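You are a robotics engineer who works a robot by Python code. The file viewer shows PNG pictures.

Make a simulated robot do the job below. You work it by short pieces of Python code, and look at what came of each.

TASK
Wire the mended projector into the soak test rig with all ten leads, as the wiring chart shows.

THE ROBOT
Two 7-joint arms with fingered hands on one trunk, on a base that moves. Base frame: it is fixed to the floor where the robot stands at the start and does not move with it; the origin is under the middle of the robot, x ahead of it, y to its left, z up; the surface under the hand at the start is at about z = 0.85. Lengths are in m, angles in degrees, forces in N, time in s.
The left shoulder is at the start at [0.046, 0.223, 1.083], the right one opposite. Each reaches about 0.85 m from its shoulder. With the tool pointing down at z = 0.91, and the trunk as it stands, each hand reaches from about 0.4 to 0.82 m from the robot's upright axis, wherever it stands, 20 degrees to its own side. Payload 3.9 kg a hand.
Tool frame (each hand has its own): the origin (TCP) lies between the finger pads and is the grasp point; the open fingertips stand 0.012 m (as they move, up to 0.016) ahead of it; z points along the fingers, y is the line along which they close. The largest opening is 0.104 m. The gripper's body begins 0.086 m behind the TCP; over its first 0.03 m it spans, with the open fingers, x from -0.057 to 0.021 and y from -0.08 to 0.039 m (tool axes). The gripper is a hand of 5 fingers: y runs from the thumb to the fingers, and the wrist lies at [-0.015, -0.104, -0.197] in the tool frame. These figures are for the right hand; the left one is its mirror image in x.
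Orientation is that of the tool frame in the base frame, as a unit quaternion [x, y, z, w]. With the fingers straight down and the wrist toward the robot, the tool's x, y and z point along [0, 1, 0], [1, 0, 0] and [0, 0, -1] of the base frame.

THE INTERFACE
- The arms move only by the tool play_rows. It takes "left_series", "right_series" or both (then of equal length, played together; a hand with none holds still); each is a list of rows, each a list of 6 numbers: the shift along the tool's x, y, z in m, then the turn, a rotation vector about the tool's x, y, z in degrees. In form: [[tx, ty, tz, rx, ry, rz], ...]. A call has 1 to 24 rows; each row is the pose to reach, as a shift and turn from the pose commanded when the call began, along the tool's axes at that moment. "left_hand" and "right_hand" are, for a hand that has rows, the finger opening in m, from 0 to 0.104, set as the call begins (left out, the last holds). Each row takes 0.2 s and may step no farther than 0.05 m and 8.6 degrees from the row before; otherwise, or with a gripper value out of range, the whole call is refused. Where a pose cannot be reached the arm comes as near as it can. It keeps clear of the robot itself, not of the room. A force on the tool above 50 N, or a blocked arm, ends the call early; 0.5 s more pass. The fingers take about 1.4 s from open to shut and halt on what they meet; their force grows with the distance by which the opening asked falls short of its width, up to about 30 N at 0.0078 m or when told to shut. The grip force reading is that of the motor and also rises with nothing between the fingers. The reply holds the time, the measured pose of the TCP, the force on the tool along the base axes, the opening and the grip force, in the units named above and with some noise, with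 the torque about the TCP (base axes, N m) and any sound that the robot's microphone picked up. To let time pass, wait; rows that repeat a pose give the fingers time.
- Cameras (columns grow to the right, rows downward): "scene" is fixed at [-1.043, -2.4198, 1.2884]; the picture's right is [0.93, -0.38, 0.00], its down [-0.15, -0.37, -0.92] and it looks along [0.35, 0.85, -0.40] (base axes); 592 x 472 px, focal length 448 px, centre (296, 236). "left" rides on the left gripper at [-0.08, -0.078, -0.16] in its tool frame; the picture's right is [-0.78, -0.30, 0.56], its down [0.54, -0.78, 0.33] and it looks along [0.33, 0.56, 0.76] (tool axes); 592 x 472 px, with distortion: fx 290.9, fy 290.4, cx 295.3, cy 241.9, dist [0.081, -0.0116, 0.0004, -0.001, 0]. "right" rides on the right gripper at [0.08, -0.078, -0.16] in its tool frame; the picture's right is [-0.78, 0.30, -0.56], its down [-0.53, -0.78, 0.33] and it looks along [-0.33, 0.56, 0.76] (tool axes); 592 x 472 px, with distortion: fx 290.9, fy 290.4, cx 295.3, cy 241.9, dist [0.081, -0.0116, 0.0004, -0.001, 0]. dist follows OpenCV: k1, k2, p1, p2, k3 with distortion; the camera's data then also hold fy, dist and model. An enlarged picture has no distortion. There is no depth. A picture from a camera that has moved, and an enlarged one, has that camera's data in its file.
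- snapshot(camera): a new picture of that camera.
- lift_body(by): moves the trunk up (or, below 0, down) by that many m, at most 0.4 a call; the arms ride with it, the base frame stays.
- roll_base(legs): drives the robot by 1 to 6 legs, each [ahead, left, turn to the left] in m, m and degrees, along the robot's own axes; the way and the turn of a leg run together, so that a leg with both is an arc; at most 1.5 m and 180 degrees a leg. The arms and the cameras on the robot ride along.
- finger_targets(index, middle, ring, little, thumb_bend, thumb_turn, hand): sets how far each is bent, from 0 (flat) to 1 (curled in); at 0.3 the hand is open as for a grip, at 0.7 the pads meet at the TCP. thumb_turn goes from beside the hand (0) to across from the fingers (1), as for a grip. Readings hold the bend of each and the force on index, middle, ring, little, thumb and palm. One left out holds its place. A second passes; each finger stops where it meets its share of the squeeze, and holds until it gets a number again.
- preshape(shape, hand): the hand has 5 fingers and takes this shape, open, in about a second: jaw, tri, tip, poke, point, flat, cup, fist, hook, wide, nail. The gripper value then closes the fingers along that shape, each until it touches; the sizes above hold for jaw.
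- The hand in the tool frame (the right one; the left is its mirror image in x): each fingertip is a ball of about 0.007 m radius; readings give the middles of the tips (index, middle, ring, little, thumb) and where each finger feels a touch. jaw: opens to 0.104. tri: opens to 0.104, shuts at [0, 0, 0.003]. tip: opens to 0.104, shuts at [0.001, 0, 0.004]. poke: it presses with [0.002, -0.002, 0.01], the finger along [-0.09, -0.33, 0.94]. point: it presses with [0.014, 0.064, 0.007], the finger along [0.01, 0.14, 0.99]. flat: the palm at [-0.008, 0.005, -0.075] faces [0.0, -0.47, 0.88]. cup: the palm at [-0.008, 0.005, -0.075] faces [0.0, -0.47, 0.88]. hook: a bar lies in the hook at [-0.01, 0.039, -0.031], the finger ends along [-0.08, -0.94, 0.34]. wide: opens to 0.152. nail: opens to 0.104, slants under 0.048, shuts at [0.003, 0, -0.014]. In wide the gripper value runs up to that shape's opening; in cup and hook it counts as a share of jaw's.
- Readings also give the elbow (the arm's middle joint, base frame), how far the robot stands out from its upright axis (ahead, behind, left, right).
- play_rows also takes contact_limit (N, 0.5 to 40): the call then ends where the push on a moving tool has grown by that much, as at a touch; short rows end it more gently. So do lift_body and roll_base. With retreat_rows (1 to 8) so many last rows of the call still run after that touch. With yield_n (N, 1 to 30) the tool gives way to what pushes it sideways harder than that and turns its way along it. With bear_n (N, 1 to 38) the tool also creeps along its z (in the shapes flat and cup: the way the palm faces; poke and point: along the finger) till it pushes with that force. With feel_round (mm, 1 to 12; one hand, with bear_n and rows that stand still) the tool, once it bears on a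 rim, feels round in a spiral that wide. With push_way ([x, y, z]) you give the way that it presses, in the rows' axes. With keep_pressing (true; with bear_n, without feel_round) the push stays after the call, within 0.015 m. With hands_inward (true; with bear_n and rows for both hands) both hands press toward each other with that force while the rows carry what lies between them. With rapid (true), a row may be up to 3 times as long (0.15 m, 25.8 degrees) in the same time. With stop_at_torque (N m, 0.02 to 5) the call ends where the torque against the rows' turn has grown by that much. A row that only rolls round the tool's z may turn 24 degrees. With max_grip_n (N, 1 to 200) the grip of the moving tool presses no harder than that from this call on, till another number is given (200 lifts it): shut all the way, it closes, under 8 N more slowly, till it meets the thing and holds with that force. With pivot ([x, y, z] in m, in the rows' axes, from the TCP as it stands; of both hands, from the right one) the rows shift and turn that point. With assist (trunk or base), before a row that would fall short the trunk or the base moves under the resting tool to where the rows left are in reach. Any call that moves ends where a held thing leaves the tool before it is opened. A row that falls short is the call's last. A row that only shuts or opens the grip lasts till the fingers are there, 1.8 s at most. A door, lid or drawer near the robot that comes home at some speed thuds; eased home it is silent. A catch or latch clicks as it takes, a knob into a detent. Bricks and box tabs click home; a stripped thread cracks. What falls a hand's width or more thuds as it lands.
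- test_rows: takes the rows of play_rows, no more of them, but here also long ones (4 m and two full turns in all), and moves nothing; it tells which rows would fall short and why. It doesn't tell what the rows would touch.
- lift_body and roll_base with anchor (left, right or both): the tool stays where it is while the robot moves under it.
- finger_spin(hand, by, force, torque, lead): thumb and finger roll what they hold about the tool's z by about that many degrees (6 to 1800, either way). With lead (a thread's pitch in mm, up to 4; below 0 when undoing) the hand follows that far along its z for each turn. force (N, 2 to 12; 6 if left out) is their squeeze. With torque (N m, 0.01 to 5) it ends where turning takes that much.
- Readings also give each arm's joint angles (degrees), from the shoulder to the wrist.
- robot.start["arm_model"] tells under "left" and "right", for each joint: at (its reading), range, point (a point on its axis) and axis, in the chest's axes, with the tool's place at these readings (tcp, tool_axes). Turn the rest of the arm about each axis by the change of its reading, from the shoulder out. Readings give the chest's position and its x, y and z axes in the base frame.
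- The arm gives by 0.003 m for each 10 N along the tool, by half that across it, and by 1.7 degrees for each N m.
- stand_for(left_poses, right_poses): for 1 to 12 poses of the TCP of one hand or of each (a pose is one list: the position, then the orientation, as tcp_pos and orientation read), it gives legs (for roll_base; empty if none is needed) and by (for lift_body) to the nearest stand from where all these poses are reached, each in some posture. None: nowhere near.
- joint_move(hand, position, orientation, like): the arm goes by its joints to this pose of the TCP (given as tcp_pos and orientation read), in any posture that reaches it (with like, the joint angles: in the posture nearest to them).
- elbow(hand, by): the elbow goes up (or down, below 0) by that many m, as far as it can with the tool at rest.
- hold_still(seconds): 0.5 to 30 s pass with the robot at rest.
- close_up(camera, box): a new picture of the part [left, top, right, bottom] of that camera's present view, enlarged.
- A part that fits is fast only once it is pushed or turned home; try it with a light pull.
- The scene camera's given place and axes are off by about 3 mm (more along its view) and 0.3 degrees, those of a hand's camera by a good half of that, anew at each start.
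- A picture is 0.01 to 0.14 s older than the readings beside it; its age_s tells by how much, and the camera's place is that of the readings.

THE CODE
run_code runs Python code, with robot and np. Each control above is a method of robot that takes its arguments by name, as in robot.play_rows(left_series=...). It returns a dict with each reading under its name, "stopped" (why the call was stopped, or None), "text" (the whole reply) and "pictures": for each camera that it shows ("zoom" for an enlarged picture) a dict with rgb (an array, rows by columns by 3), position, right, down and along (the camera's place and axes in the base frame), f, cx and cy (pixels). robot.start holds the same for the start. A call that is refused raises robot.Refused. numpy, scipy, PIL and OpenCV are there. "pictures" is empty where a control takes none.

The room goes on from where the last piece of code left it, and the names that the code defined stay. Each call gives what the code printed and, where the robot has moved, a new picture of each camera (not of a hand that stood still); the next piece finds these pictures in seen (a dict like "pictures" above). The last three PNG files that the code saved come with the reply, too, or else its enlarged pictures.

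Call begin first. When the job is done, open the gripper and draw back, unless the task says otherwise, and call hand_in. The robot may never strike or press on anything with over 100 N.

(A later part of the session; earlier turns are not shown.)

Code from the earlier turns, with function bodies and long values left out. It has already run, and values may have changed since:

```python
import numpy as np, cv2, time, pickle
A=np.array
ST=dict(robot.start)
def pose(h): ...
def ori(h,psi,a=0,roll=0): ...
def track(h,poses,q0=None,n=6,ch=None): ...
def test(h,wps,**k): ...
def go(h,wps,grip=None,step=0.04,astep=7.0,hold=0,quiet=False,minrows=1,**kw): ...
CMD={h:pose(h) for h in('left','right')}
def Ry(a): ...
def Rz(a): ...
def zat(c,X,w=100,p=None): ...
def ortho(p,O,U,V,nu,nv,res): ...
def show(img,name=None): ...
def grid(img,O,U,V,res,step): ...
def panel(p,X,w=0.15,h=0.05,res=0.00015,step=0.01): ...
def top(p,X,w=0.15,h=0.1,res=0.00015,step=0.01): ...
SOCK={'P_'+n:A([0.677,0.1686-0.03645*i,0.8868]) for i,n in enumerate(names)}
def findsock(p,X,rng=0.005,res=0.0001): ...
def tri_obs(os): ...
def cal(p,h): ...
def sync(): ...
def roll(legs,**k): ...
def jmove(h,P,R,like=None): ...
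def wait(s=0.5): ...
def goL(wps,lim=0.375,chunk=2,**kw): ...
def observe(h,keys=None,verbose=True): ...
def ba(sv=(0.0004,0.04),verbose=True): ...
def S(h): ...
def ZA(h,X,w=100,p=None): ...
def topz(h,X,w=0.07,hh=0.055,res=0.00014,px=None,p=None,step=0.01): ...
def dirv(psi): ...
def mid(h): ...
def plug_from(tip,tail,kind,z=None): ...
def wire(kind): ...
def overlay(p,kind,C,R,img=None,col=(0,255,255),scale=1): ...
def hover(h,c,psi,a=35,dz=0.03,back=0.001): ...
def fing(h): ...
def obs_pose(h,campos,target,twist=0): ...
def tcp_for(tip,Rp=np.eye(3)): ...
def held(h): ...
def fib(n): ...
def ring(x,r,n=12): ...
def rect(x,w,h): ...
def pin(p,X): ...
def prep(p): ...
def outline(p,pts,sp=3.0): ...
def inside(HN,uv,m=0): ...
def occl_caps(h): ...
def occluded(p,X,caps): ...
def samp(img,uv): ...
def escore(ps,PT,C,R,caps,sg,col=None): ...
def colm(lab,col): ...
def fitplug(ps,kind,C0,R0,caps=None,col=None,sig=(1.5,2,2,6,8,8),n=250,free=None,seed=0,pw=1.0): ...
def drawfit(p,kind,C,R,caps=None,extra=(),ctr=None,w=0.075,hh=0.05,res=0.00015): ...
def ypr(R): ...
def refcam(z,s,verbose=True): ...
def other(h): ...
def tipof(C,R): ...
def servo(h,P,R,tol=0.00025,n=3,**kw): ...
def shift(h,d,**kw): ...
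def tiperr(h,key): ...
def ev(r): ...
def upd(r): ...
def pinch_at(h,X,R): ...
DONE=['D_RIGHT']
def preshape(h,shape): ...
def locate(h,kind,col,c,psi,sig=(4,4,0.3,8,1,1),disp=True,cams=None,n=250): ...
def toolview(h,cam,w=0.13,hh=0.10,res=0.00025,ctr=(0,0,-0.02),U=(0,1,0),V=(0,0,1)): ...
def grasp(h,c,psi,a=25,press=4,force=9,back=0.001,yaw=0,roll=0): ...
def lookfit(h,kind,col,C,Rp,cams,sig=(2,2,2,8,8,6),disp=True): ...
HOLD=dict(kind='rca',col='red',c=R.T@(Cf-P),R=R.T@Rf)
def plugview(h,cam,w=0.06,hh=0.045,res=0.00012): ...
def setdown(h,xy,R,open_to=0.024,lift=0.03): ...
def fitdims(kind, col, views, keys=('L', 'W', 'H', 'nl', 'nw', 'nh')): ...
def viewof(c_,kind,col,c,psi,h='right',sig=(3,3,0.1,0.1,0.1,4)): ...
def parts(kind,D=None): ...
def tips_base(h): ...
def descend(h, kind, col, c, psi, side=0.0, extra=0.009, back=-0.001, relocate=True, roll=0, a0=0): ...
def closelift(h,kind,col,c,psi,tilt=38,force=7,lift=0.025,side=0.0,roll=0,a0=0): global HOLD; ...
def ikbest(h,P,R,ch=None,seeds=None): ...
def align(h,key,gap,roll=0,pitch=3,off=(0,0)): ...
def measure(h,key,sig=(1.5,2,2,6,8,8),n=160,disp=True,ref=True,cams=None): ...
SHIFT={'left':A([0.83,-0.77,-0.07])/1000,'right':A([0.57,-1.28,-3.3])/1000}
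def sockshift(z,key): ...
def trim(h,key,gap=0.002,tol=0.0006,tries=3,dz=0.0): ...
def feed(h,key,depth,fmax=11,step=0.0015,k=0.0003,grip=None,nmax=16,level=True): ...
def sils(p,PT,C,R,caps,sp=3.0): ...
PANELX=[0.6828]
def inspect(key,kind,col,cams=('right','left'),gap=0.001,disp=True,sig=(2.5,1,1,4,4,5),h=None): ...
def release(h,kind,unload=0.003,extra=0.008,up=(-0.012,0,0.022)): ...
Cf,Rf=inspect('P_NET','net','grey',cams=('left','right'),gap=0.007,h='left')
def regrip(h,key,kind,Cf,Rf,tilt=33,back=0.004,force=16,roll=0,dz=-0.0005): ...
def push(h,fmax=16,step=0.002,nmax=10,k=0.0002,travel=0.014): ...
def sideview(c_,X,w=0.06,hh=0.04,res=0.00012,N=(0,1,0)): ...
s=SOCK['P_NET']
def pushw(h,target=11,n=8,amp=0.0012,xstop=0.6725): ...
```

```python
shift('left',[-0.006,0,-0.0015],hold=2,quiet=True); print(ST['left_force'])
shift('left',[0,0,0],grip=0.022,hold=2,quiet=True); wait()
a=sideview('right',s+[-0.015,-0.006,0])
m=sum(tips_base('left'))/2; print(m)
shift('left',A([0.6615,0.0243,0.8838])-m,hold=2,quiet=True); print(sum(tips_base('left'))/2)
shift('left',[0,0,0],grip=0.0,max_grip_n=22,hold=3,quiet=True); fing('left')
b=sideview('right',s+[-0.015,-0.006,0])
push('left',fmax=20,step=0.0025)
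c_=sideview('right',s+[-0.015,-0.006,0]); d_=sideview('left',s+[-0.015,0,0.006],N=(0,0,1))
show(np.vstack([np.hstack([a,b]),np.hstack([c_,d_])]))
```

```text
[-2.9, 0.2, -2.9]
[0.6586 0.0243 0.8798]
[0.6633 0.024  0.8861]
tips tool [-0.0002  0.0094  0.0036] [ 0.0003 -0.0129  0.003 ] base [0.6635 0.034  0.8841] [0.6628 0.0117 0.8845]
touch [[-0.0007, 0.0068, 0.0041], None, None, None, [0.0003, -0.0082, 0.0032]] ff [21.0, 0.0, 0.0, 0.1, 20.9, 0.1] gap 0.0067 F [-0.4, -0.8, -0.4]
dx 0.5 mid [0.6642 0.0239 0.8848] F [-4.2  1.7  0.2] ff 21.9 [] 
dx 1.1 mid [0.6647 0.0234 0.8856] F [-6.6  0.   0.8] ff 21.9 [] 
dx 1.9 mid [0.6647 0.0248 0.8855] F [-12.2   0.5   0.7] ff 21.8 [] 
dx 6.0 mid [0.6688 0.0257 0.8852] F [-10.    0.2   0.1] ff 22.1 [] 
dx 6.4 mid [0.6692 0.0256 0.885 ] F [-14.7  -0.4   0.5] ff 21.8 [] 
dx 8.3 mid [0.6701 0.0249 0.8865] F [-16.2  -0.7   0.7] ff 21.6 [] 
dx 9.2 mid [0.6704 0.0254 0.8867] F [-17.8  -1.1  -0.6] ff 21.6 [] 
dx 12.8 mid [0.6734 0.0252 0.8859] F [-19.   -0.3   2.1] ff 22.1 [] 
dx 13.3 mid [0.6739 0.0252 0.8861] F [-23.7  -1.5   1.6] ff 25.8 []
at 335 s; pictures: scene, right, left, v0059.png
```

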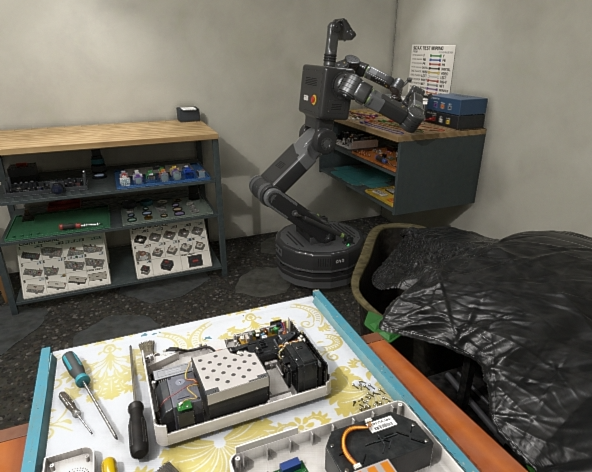

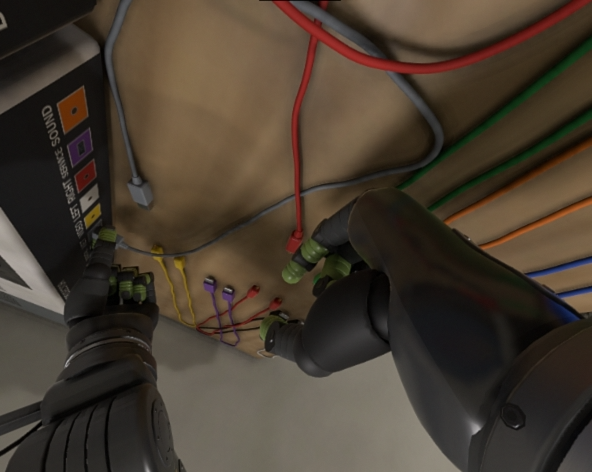

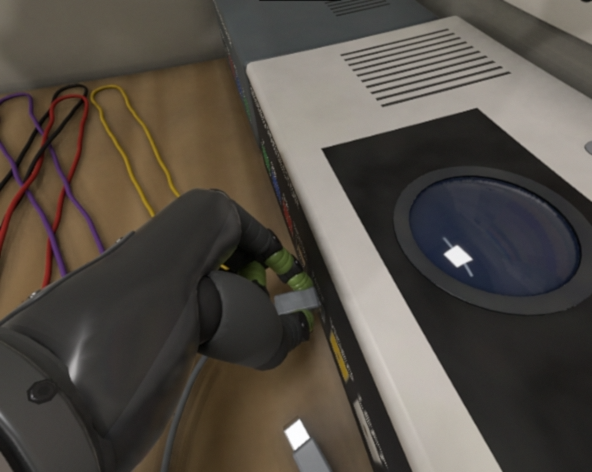

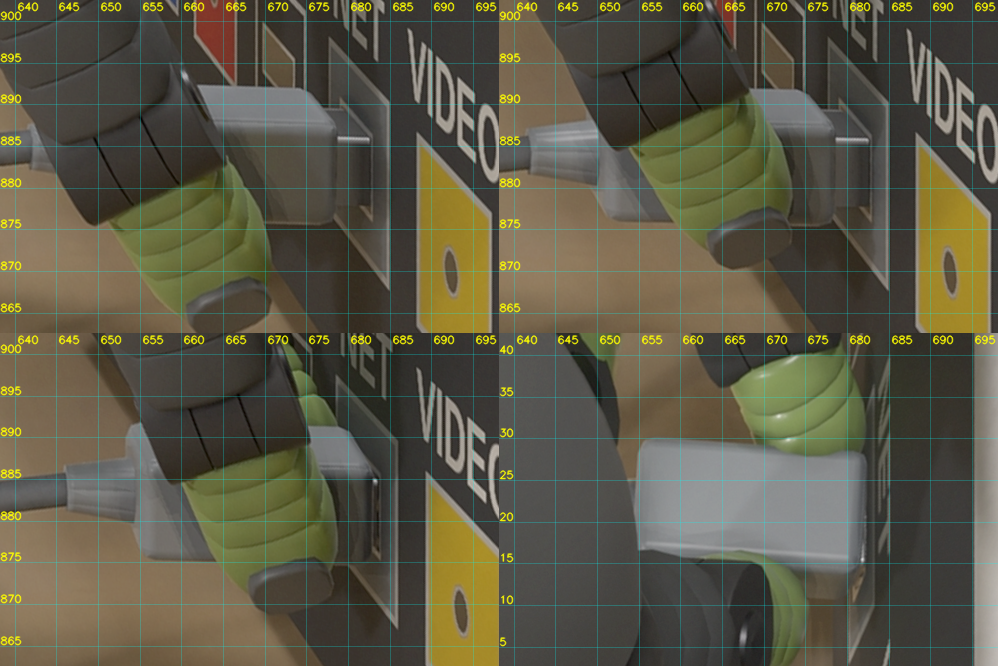

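```python
release('left','net',unload=0.011,up=(-0.02,0,0.03))
show(np.hstack([sideview('left',s+[-0.015,0,0.006],N=(0,0,1)),sideview('right',s+[-0.015,-0.006,0])]))
for k in('P_Y','P_PB','P_PR','P_VIDEO','P_LEFT','P_SERVICE','P_SOUND'):
    out=[]
    for c_ in('right','left'):
        z=dict(ZA(c_,SOCK[k],110)); z['position']=z['position']+SHIFT[c_]; e=sockshift(z,k); out.append(None if e is None else (-e*1000).round(2))
    print(k,out)
```

```text
F before opening [-8.1, -0.2, 0.6]
P_Y [array([-3.56,  1.49,  3.45]), array([-0.6 , -1.21, -1.41])]
P_PB [None, array([-0.63, -1.29, -1.28])]
P_PR [None, array([-0.64, -1.37, -1.11])]
P_VIDEO [array([ 0.56, -0.41, -0.62]), array([-0.77, -1.24, -0.4 ])]
P_LEFT [array([ 0.53, -0.44, -0.62]), array([-0.78, -0.99, -0.18])]
P_SERVICE [array([ 0.47, -0.52, -0.53]), None]
P_SOUND [array([ 0.36, -0.48, -0.42]), None]
at 340 s; pictures: scene, right, left, v0060.png
```

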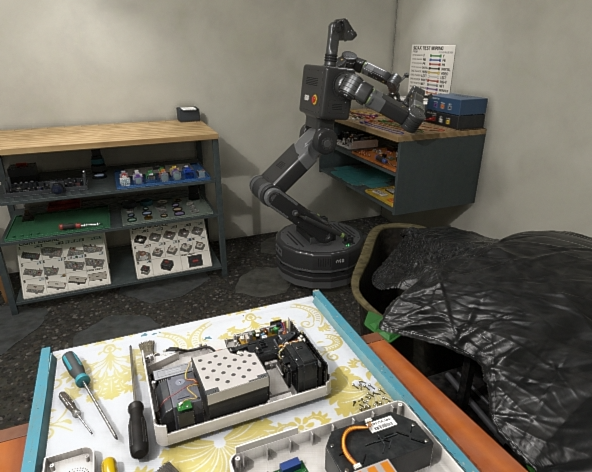

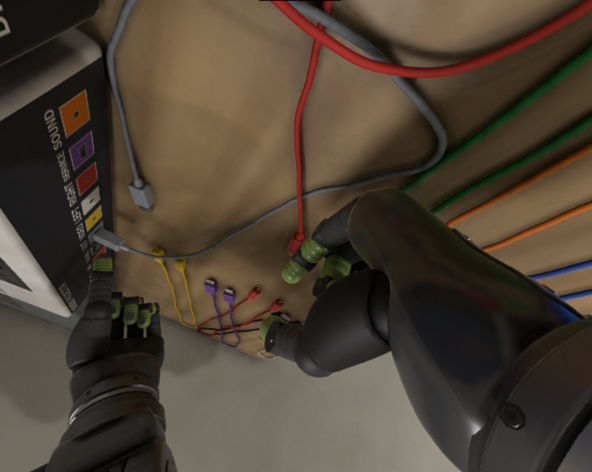

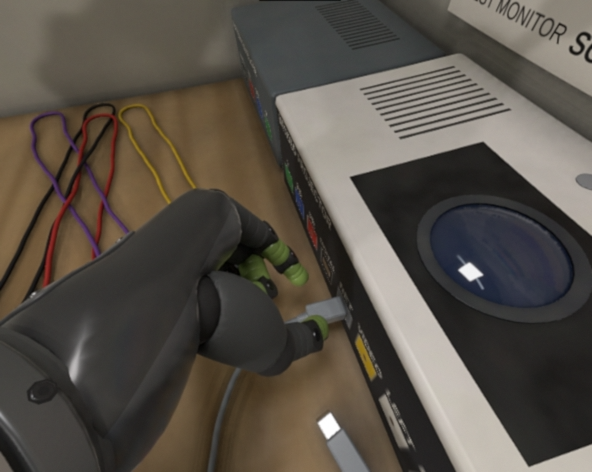

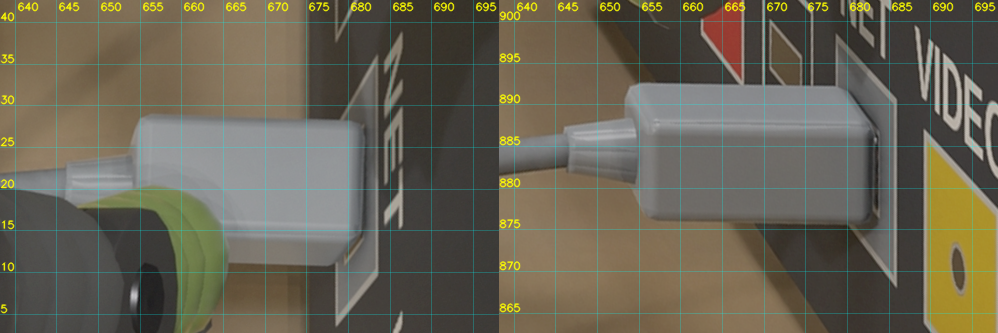

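```python
DONE.append('P_NET')
for k in SOCK:
    if k[0] in 'PD': SOCK[k][0]+=0.0005
PANELX[0]=0.6833
go('right',[([0.48,-0.36,1.0],ori('right',90,25))])
go('left',[([0.635,-0.02,0.93],ori('left',0,25)),([0.645,-0.07,0.915],ori('left',0,18))],grip=0.008); wait()
ca,psa=locate('left','net','grey',[0.651,-0.073],85)
p=S('left'); show(top(p,[0.6,-0.05,0.857],0.3,0.2,0.0004,0.02)); print(ST['left_fingertips'])
```

```text
right P=[ 0.4781 -0.3576  1.0024] F=[-0.4, 0.2, -1.1] gap=0.0253 gf=0.0 q=[84.8, 52.2, -59.5, 122.9, -112.1, 77.3, -103.7]
left P=[ 0.6494 -0.0722  0.9121] F=[1.3, 0.0, -0.7] gap=0.01 gf=0.1 q=[111.3, 10.7, -117.8, 65.3, -102.4, 93.7, -32.3]
plug at [ 0.6517 -0.0592  0.8573] [106.8   0.1   0.2] 16.0
[[-0.0015, 0.0109, 0.0033], [0.0087, -0.0038, -0.0471], [0.0251, -0.0067, -0.055], [0.0368, -0.0082, -0.0623], [0.0009, -0.0118, 0.0031]]
at 347 s; pictures: scene, right, left, v0061.png, v0062.png
```

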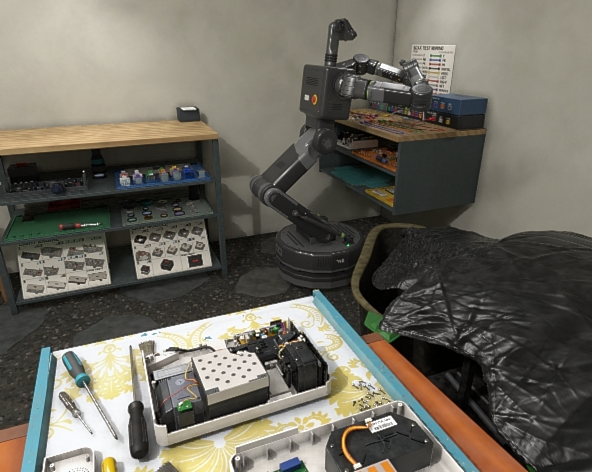

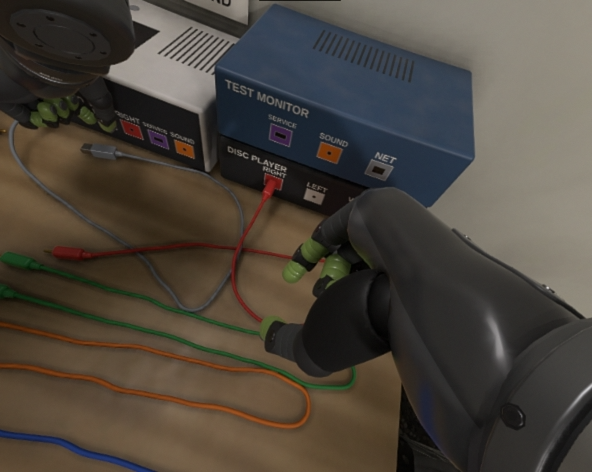

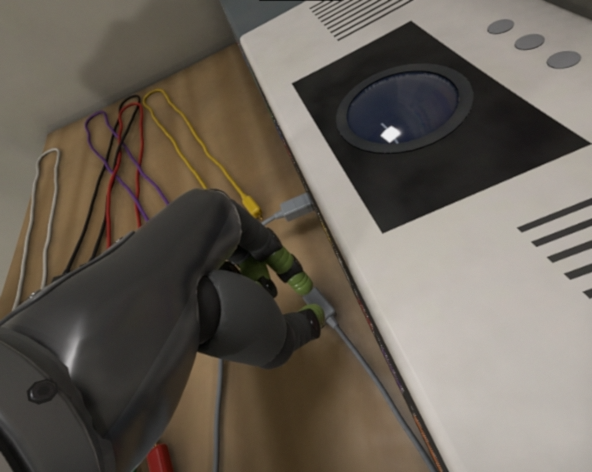

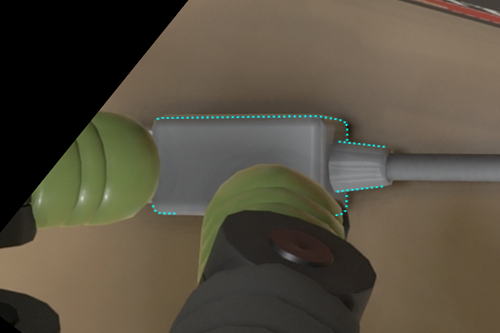

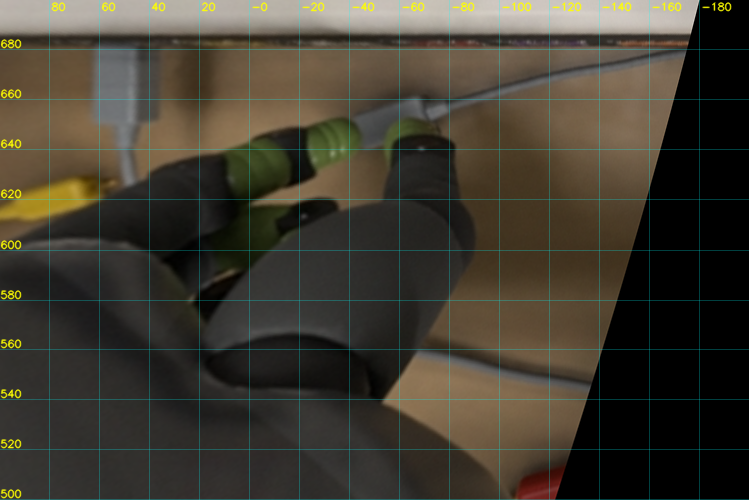

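```python
R=ori('left',0,18)
servo('left',*pinch_at('left',[0.6705,-0.056,0.885],R),tol=0.0008,n=1)
r=shift('left',[0,0,-0.024],step=0.003,contact_limit=2.5); print(tips_base('left'),ST.get('left_touch'))
if sum(tips_base('left'))[2]/2<0.8645:
    r=shift('left',[-0.06,-0.005,0.0008],step=0.005,contact_limit=4)
    shift('left',[0.006,0,0.004],quiet=True); shift('left',[0.005,0,0.04],step=0.01,quiet=True)
wait(); p=S('right'); show(top(p,[0.58,-0.2,0.857],0.5,0.25,0.0005,0.02))
```

```text
servo err mm [ 0.67 -1.25 -0.45] F [0.4, -0.4, -0.4]
left P=[ 0.6696 -0.0548  0.863 ] F=[-0.6, 0.3, 0.8] gap=0.0075 gf=0.0 q=[105.5, 10.0, -119.3, 58.8, -104.7, 88.4, -34.5]
(array([ 0.6718, -0.0439,  0.8595]), array([ 0.671 , -0.0672,  0.8599])) None
left P=[ 0.6094 -0.0596  0.8639] F=[-0.4, 0.1, 0.9] gap=0.0076 gf=0.1 q=[109.3, 16.4, -119.3, 78.9, -104.9, 92.5, -22.4]
at 357 s; pictures: scene, left, v0063.png
```

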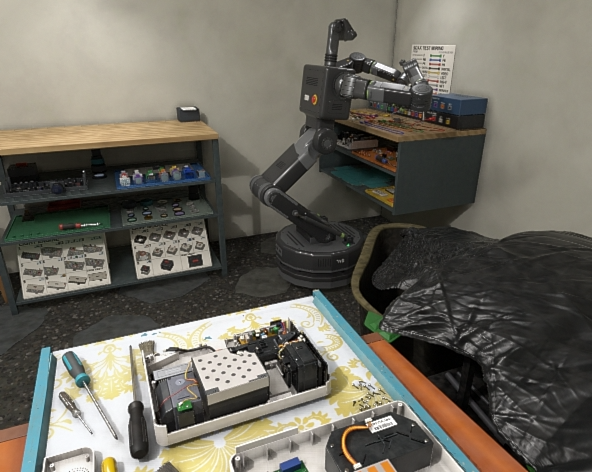

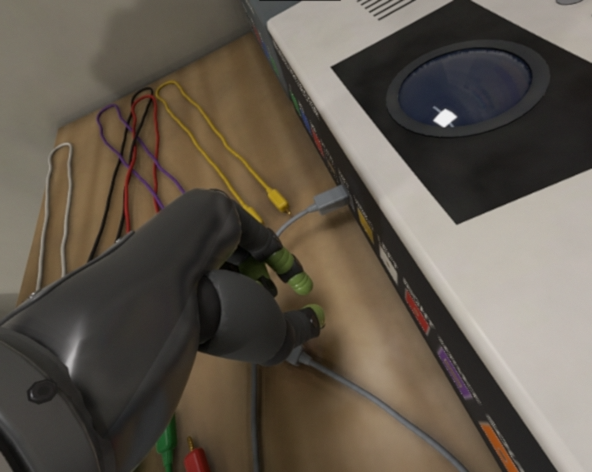

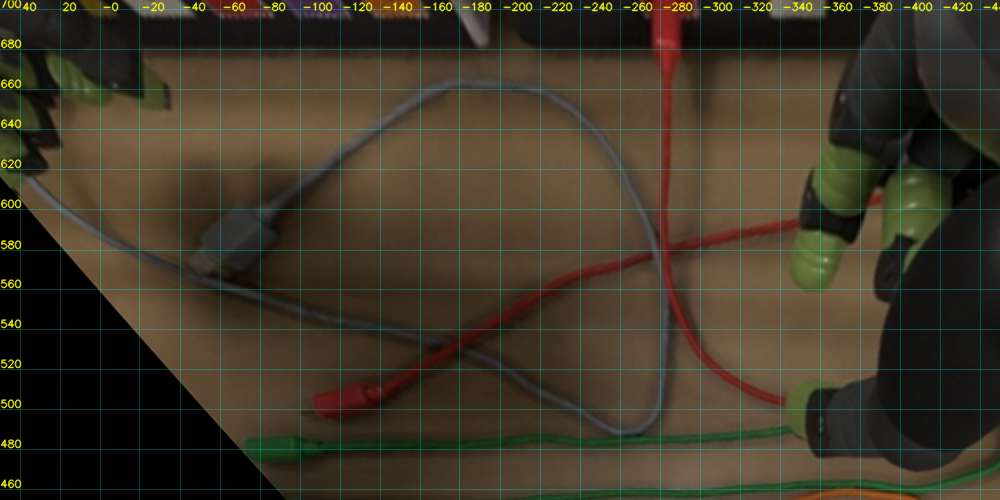

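```python
def OBS_(h,campos,target): return obs_pose(h,campos,target,0)
wp=[([0.58,0.03,0.98],ori('left',0,25)),([0.55,0.1,1.0],ori('left',-70,15)),OBS_('left',[0.56,0.26,1.05],[0.64,-0.1,0.88])]
print(track('left',wp)); print(test('left',wp).split('\n')[0])
go('left',wp); print(ST['left_elbow'])
go('right',[([0.55,-0.15,0.95],ori('right',105,10)),([0.588,-0.075,0.895],ori('right',122,0))],grip=0.023); wait()
ca,psa=locate('right','net','grey',[0.586,-0.07],122)
```

```text
[(array([ 124.,   34., -119.,   97., -107.,   96.,  -25.]), np.float64(0.0), array([0.2945, 0.1535, 1.2181])), (array([ 133.,   66., -119.,  103., -100.,   59., -115.]), np.float64(0.0), array([0.1666, 0.2763, 1.1751])), (array([ 114.,   71., -118.,   78.,  -33.,   76.,  -89.]), np.float64(0.0), array([0.1621, 0.2874, 1.1245]))]
every row is in reach
left P=[0.4946 0.1017 0.96  ] F=[0.0, -0.4, -0.4] gap=0.0076 gf=0.0 q=[114.4, 71.1, -118.0, 77.8, -33.4, 76.2, -89.1]
[0.1631, 0.2884, 1.1268]
right P=[ 0.5897 -0.0713  0.8967] F=[-0.2, 0.7, -0.6] gap=0.0215 gf=0.0 q=[93.6, -5.4, -84.9, 61.2, -117.8, 63.3, -140.7]
plug at [ 0.5853 -0.071   0.8575] [133.9   0.1   1.6] 52.8
at 368 s; pictures: scene, right, left, v0064.png
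```

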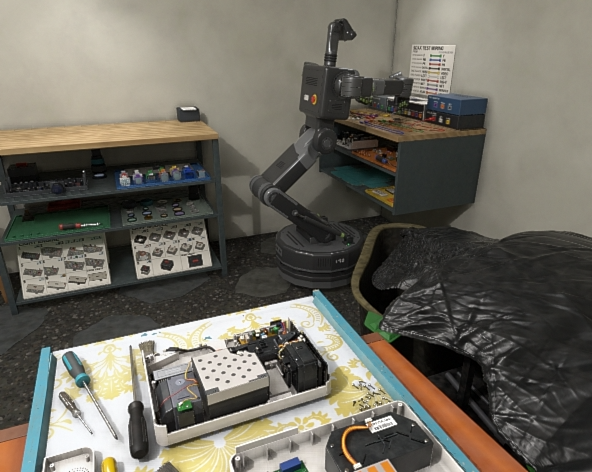

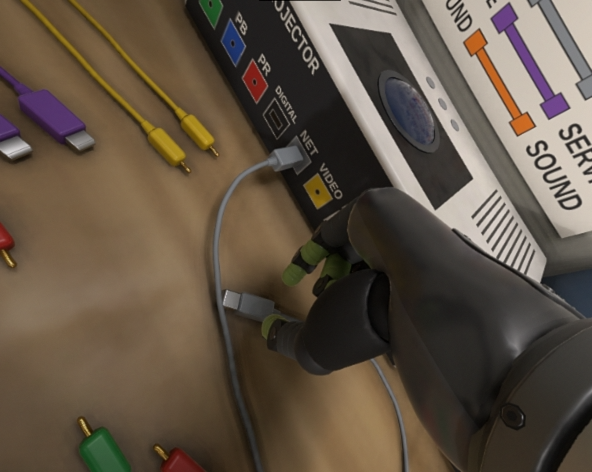

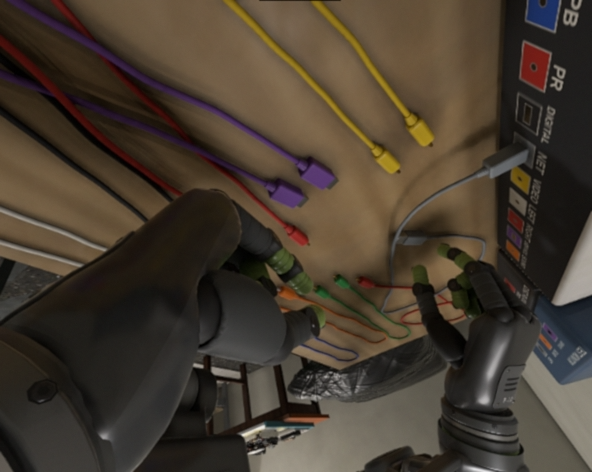

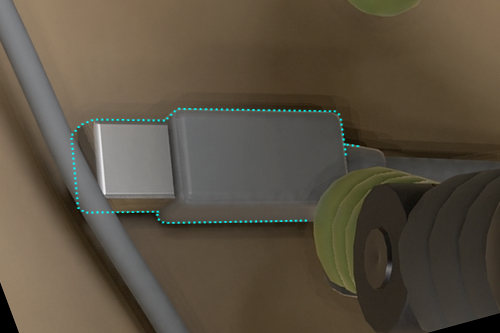

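```python
def closelift(h,kind,col,c,psi,tilt=42,force=7,lift=0.025,side=0.0,roll=0,a0=0,psi_to=None,to_xy=None):
    global HOLD
    shift(h,[0,0,-0.0008],hold=1,quiet=True)
    P0,R0=CMD[h]
    go(h,[(P0-R0[:,1]*side,R0)],grip=0.0,max_grip_n=4,hold=2,quiet=True); fing(h)
    P0,R0=CMD[h]; m=mid(h); X0=P0+R0@m; wp=[]
    if psi_to is not None or to_xy is not None:
        psi=psi if psi_to is None else psi_to; R=ori(h,psi,a0,roll)
        if to_xy is not None: X0=A([to_xy[0],to_xy[1],X0[2]])
        go(h,[(P0+[0,0,0.003],R0),(X0+[0,0,0.003]-R@m,R)],astep=5,step=0.012,quiet=True)
    for a in np.linspace(a0,tilt,5)[1:]:
        R=ori(h,psi,a,roll); dz=0.0006+0.0083*(np.cos(np.radians(a))-1)+0.006*np.sin(np.radians(a)); wp.append((X0+[0,0,dz]-R@m,R))
    r=go(h,wp,astep=4,quiet=True,hold=1); print('after lean F',ST[h+'_force'],ST[h+'_finger forces'])
    P,R=pose(h); Rp=Rz(psi)@Ry(-12); Cp=P+R@mid(h)+Rp@A([0.002,0,-0.0015])
    HOLD=dict(kind=kind,col=col,c=R.T@(Cp-P),R=R.T@Rp)
    shift(h,[0,0,lift],grip=0.0,max_grip_n=force,step=0.008,hold=1,quiet=True); fing(h)
def own(h,sig=(2,2,2,6,8,6),disp=True):
    C,Rp=held(h); z=ZA(h,C+Rp[:,0]*0.005,125); caps=occl_caps(h)
    Cf,Rf,sc=fitplug([z],HOLD['kind'],C,Rp,caps,HOLD['col'],sig=sig,n=160)
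    P,R=pose(h); HOLD['c']=R.T@(Cf-P); HOLD['R']=R.T@Rf
    print('in hand: pinch in plug frame mm',(Rf.T@(P+R@mid(h)-Cf)*1000).round(1),'ypr',ypr(Rf),'rel tilt',round(np.degrees(np.arcsin(HOLD['R'][2,0])),1),round(sc,1))
    if disp: show(drawfit(z,HOLD['kind'],Cf,Rf,caps,ctr=Cf+Rf[:,0]*0.005))
ca,psa,ok=descend('right','net','grey',ca,psa,back=0.002)
assert ok
closelift('right','net','grey',ca,psa,psi_to=95); wait(); own('right')
```

```text
plug at [ 0.5857 -0.0715  0.8573] [134.1  -0.    0.2] 44.0
down: index z 0.8587 thumb z 0.8594 [[0.0025, 0.02, 0.0122], None, None, None, None] xy err [ 1.6017 -1.9659]
tips tool [0.0013 0.0133 0.0042] [ 0.0003 -0.0127  0.0034] base [ 0.5942 -0.0592  0.8585] [ 0.5763 -0.078   0.8593]
touch [[0.002, 0.0108, 0.0081], None, None, None, [0.0003, -0.0065, 0.0039]] ff [7.3, 0.0, 0.0, 0.0, 4.5, 0.0] gap 0.0094 F [0.6, 0.5, 2.9]
after lean F [-0.7, 0.0, 0.3] [4.1, 0.0, 0.0, 0.0, 4.0, 0.0]
tips tool [0.0007 0.0103 0.0039] [ 0.0002 -0.0107  0.0031] base [ 0.5946 -0.0702  0.8855] [ 0.5738 -0.0729  0.8857]
touch [[0.0002, 0.0059, 0.005], None, None, None, [0.0009, -0.0087, 0.0033]] ff [7.0, 0.0, 0.1, 0.0, 7.0, 0.1] gap 0.0048 F [-0.5, 0.6, -0.6]
in hand: pinch in plug frame mm [ 0.2 -2.3  3.9] ypr [99.4  8.6 -6.4] rel tilt 33.1 52.3
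at 381 s; pictures: scene, right, v0065.png
```

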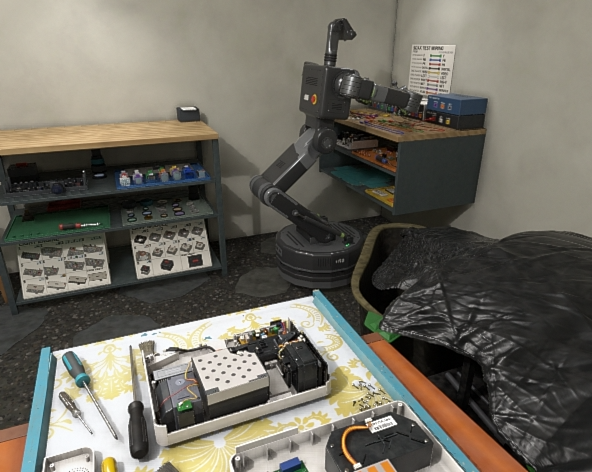

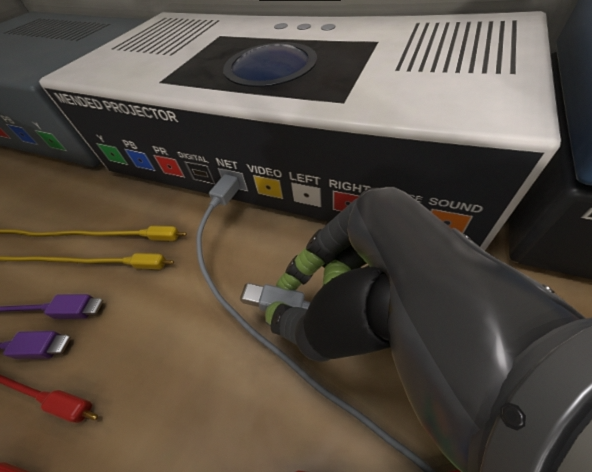

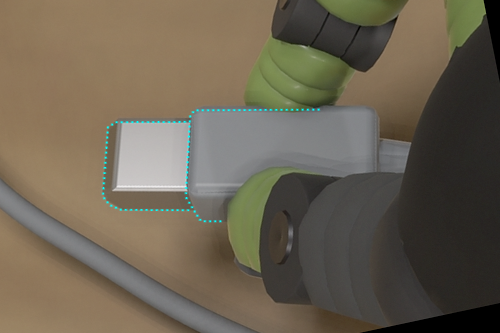

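```python
s=SOCK['M_NET']
wp=[tcp_for([0.585,-0.08,0.935],Rz(90)),tcp_for([0.60,-0.25,0.965],Rz(50)),tcp_for([0.63,-0.39,0.962],Rz(12)),tcp_for(s+[-0.022,0,0],Ry(-3))]
print(track('right',wp)); t=test('right',wp).split('\n')[0]; print(t); assert 'every' in t
go('right',wp,step=0.02,astep=5); fing('right')
wp=[OBS_('left',[0.58,-0.02,1.05],s+[-0.025,0,0])]; print(wp[0][0],track('left',wp),test('left',wp))
```

```text
[(array([  92.,   10.,  -81.,   81., -123.,   62.,  -88.]), np.float64(0.0), array([ 0.3673, -0.496 ,  1.0727])), (array([  95.,   25.,  -80.,  102., -133.,   91.,  -50.]), np.float64(0.0), array([ 0.3466, -0.5817,  1.0907])), (array([  94.,   28.,  -80.,   96., -134.,  111.,  -29.]), np.float64(0.0), array([ 0.3411, -0.5946,  1.0894])), (array([  94.,   23.,  -81.,   85., -137.,  113.,  -23.]), np.float64(0.0), array([ 0.351 , -0.5699,  1.0862]))]
every row is in reach
right P=[ 0.6313 -0.4167  0.962 ] F=[0.5, -0.7, 0.2] gap=0.0048 gf=7.1 q=[105.9, 23.9, -98.1, 86.3, -123.1, 104.5, -14.6]
tips tool [0.0008 0.0085 0.0042] [ 0.0004 -0.0114  0.0032] base [ 0.6338 -0.4251  0.9583] [ 0.6343 -0.4053  0.9607]
touch [[0.0017, 0.0064, 0.0043], None, None, None, [0.0011, -0.0092, 0.0031]] ff [6.8, 0.0, 0.0, 0.0, 6.9, 0.0] gap 0.0048 F [0.5, -0.7, 0.2]
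[ 0.5163 -0.1945  0.9901] [(array([ 110.,   48., -113.,   99.,  -25.,   37.,  -73.]), np.float64(0.0), array([0.2707, 0.2172, 1.1416]))] every row is in reach
left fingertips at the last pose, as now bent (base frame): [[0.516, -0.198, 0.979], [0.501, -0.146, 0.988], [0.485, -0.14, 0.99], [0.473, -0.134, 0.99], [0.515, -0.194, 1.002]]
at 387 s; pictures: scene, right
```

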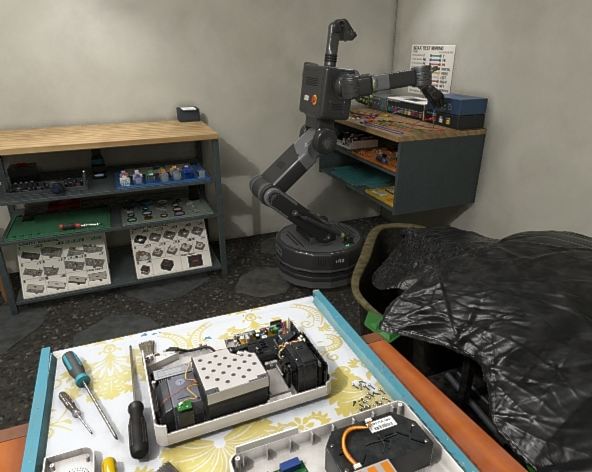

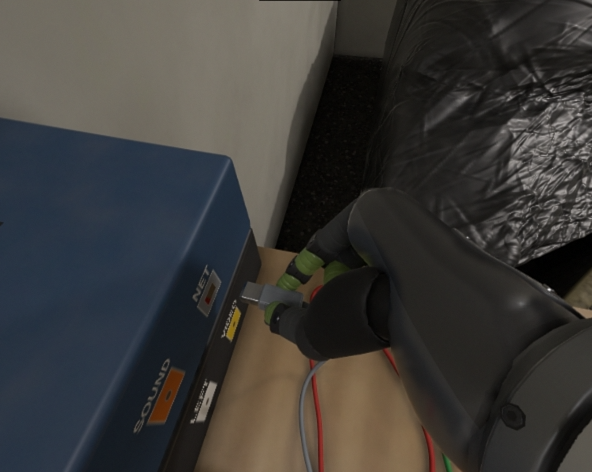

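```python
go('left',wp); print(ST['left_elbow']); wait()
SHIFT={'left':np.zeros(3),'right':np.zeros(3)}
measure('right','M_NET',sig=(2,2,2,5,7,5),disp=False)
align('right','M_NET',0.008,pitch=0); wait()
measure('right','M_NET',sig=(1.5,1.5,1.5,3,4,4)); fing('right')
```

```text
left P=[ 0.5164 -0.1915  0.9883] F=[-0.4, 0.6, -0.3] gap=0.0076 gf=0.1 q=[109.0, 48.5, -112.8, 98.9, -25.7, 37.3, -73.2]
[0.267, 0.2144, 1.1407]
tip-sock mm [-20.67  -6.81   0.49] ypr [-1.9  3.1  5.7] score 78.6 moved [ 1.8 -3.2  2.2] gap 0.0048 shifts {'left': array([ 1.5, -0.1,  2. ]), 'right': array([-0.3, -1.1,  0.2])}
servo err mm [0.96 0.96 0.37] F [-0.5, -0.5, -0.4]
tip-sock mm [-7.89 -0.41 -0.85] ypr [-1.4 -0.3  0.8] score 71.4 moved [-0.7 -0.7 -1.1] gap 0.0038 shifts {'left': array([ 1.4, -0.1,  2. ]), 'right': array([-0.1, -0.4,  0.1])}
tips tool [0.0009 0.0102 0.0045] [ 0.0004 -0.0114  0.0032] base [ 0.6479 -0.4203  0.9606] [ 0.6478 -0.3986  0.9612]
touch [[0.0009, 0.0073, 0.0033], None, None, None, [0.0011, -0.0077, 0.0039]] ff [7.0, 0.0, 0.0, 0.0, 6.9, 0.0] gap 0.0038 F [0.7, 0.2, -0.3]
at 393 s; pictures: scene, right, left, v0066.png
```

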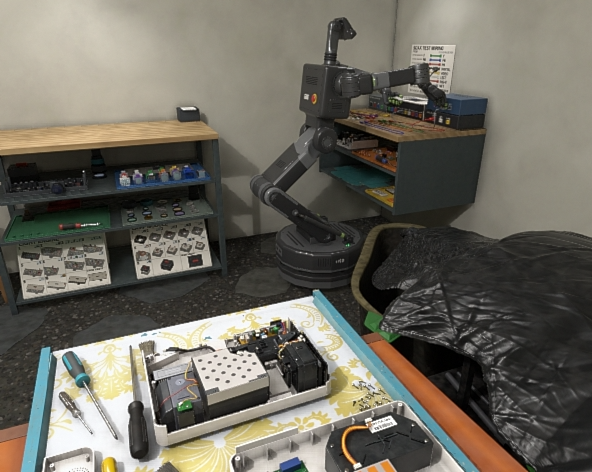

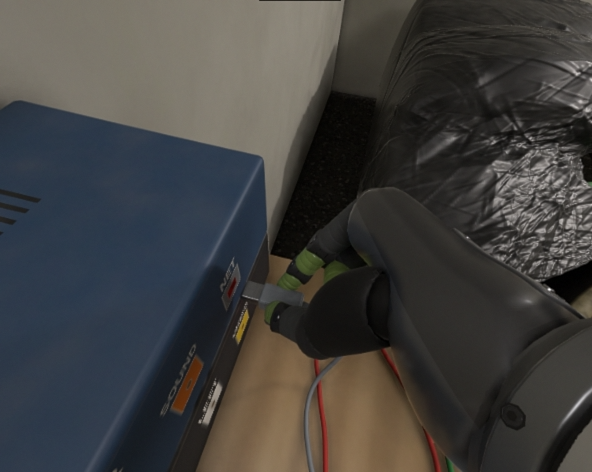

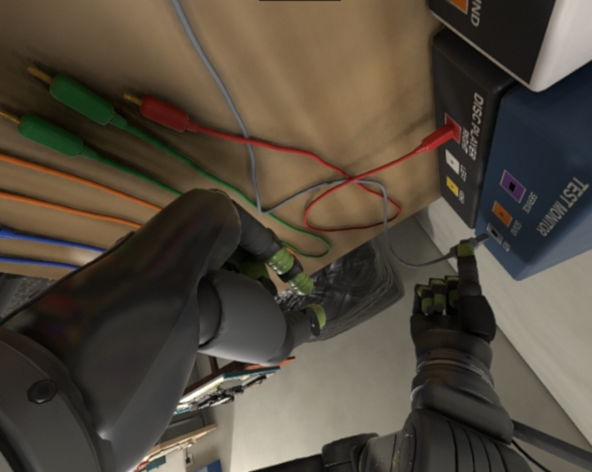

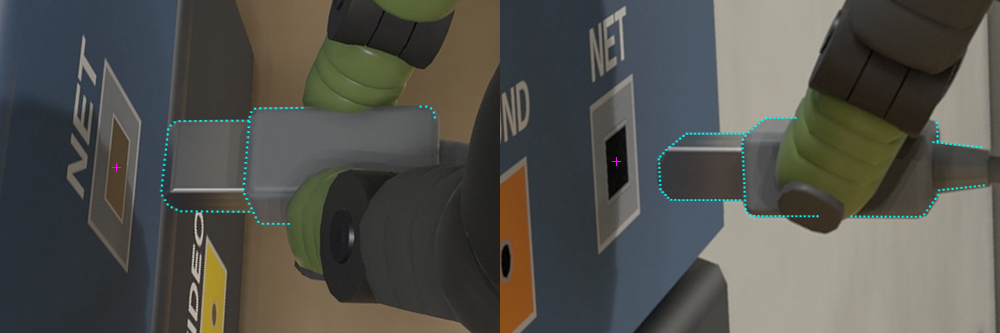

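```python
def sv(h,key):
    s=SOCK[key]; sg=1 if h=='right' else -1
    show(np.hstack([sideview(h,s+[-0.015,0,0.006],N=(0,0,1)),sideview(other(h),s+[-0.015,sg*0.006,0])]))
if trim('right','M_NET',tol=0.0007):
    feed('right','M_NET',0.0145,grip=14,fmax=13,step=0.002,level=False)
fing('right'); sv('right','M_NET')
```

```text
right keeps old shift
left keeps old shift
tip-sock mm [-1.49  1.33  0.16] ypr [-1.  -0.3  0.6] score 62.3 moved [0.3 0.7 0.5] gap 0.0038 shifts {'left': array([ 1.4, -0.1,  2. ]), 'right': array([-0.1, -0.4,  0.1])}
left keeps old shift
tip-sock mm [-0.49 -5.19 -2.23] ypr [-2.8 -2.3  9.8] score -8.7 moved [ 0.7 -2.5 -1.5] gap 0.0038 shifts {'left': array([ 1.4, -0.1,  2. ]), 'right': array([ 3.3, -2.7,  1.9])}
right keeps old shift
tip-sock mm [-2.79 -0.43  0.22] ypr [-3.3 -2.6  9.2] score 16.8 moved [-1.  -0.5 -0.2] gap 0.0045 shifts {'left': array([ 1.3, -0.1,  2.2]), 'right': array([ 3.3, -2.7,  1.9])}
x [-1.  -0.4  0. ] F [-1.2  0.2 -0.2] gap 0.0045 ff 7.2 [] 
x [-0.2  0.1  0.8] F [-0.6  0.7  0.6] gap 0.0046 ff 7.3 [] 
x [ 1.7 -0.5  0.3] F [-4.5 -0.6 -0.4] gap 0.0056 ff 7.4 [] 
x [ 2.5 -1.3  0.2] F [-6.7 -0.7 -0.2] gap 0.0061 ff 7.5 [] 
x [ 4.7  0.1 -0.8] F [-6.7 -1.   0.3] gap 0.0051 ff 13.8 [] 
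x [ 7.1 -2.   1.1] F [-3.3 -1.   1.5] gap 0.004 ff 14.0 [] 
x [ 7.5 -1.5  2.7] F [-6.6 -1.7  2.5] gap 0.0038 ff 14.2 [] 
x [ 8.9 -1.5  3.1] F [-8.   0.2  2.9] gap 0.0038 ff 14.2 [] 
x [11.5 -0.8  3.8] F [-9.7 -0.4  1.9] gap 0.0036 ff 14.5 [] 
x [13.2 -0.1  3.8] F [-8.5  0.   3.3] gap 0.0035 ff 13.9 [] 
x [13.9  0.   6.1] F [-8.3  0.7  4.6] gap 0.0036 ff 13.4 [] 
x [16.9  0.2  7.3] F [-6.8  0.3  4.6] gap 0.0039 ff 13.6 [] 
tips tool [0.0002 0.0095 0.0039] [-0.0051 -0.0078  0.0022] base [ 0.6719 -0.4156  0.9711] [ 0.6673 -0.3981  0.9695]
touch [[0.0013, 0.0081, 0.0043], None, None, None, [-0.0045, -0.0057, 0.0018]] ff [13.6, 0.1, 0.0, 0.1, 14.2, 0.1] gap 0.0039 F [-6.8, 0.3, 4.6]
at 407 s; pictures: scene, right, v0067.png
```

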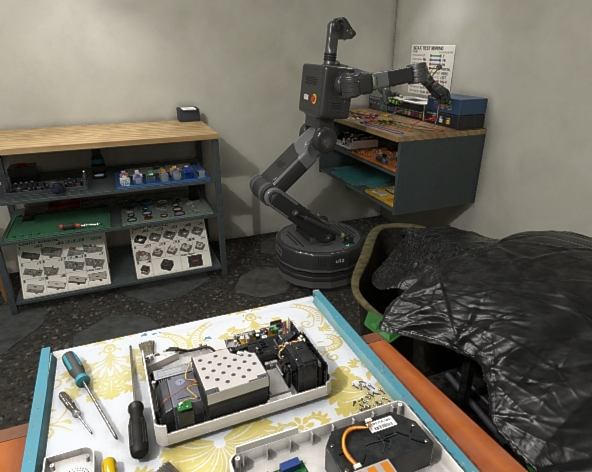

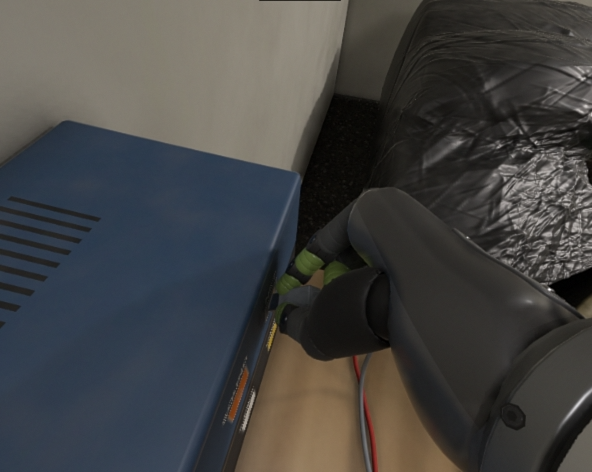

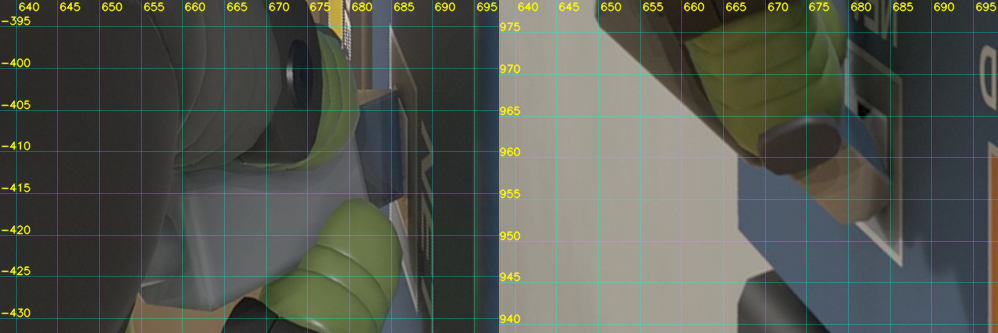

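```python
shift('right',[-0.035,0,0],step=0.005,grip=0.0,max_grip_n=7,hold=1); wait(); fing('right')
SHIFT['right']=A([-0.1,-0.4,0.1])/1000
X=sum(tips_base('right'))/2
show(np.hstack([sideview('right',X,N=(0,0,1)),sideview('left',X+[0,0.006,0])]))
for k in('M_NET','M_SOUND','M_SERVICE','D_VIDEO','D_LEFT'):
    z=dict(ZA('left',SOCK[k],110)); z['position']=z['position']+SHIFT['left']; e=sockshift(z,k); print(k,None if e is None else (-e*1000).round(2))
```

```text
right P=[ 0.6381 -0.4072  0.9697] F=[0.0, 0.2, 0.3] gap=0.0033 gf=7.1 q=[107.6, 18.5, -102.3, 80.1, -121.4, 105.0, -19.8]
tips tool [0.0002 0.0095 0.0039] [-0.0026 -0.0101  0.0028] base [ 0.6403 -0.417   0.9669] [ 0.6382 -0.3973  0.9662]
touch [[0.0008, 0.0068, 0.0032], None, None, None, [-0.0022, -0.0079, 0.0029]] ff [7.6, 0.0, 0.0, 0.0, 7.6, 0.0] gap 0.0033 F [0.4, -0.7, -0.3]
M_NET [1.43 0.18 0.89]
M_SOUND [1.39 0.18 0.97]
M_SERVICE [1.44 0.22 1.01]
D_VIDEO [ 0.97 -0.03  0.69]
D_LEFT [ 0.96 -0.06  0.72]
at 412 s; pictures: scene, right, v0068.png
```

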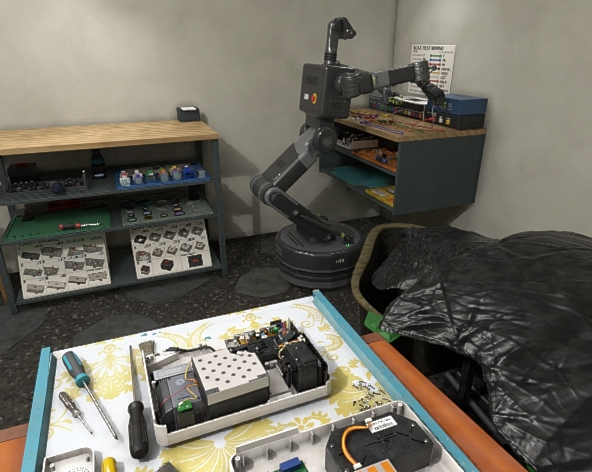

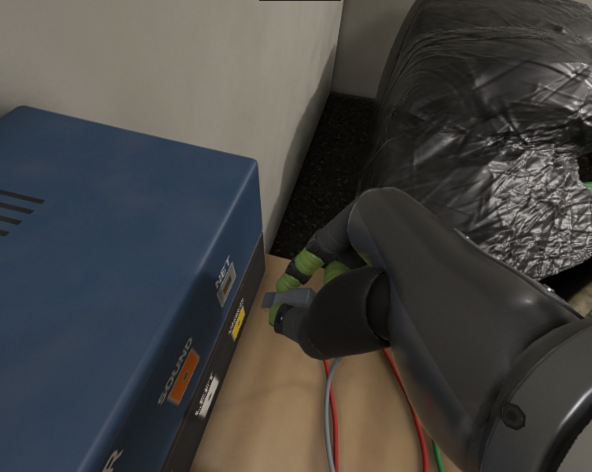

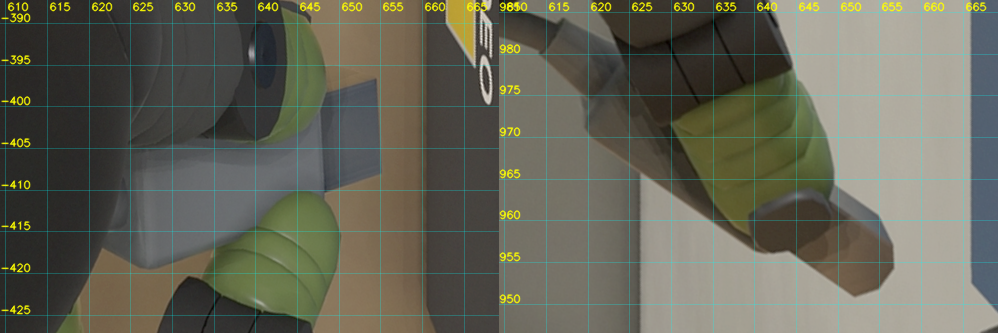

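```python
p=S('left'); show(top(p,[0.56,-0.3,0.853],0.45,0.3,0.0005,0.02))
```

```text
at 412 s; pictures: v0069.png
```

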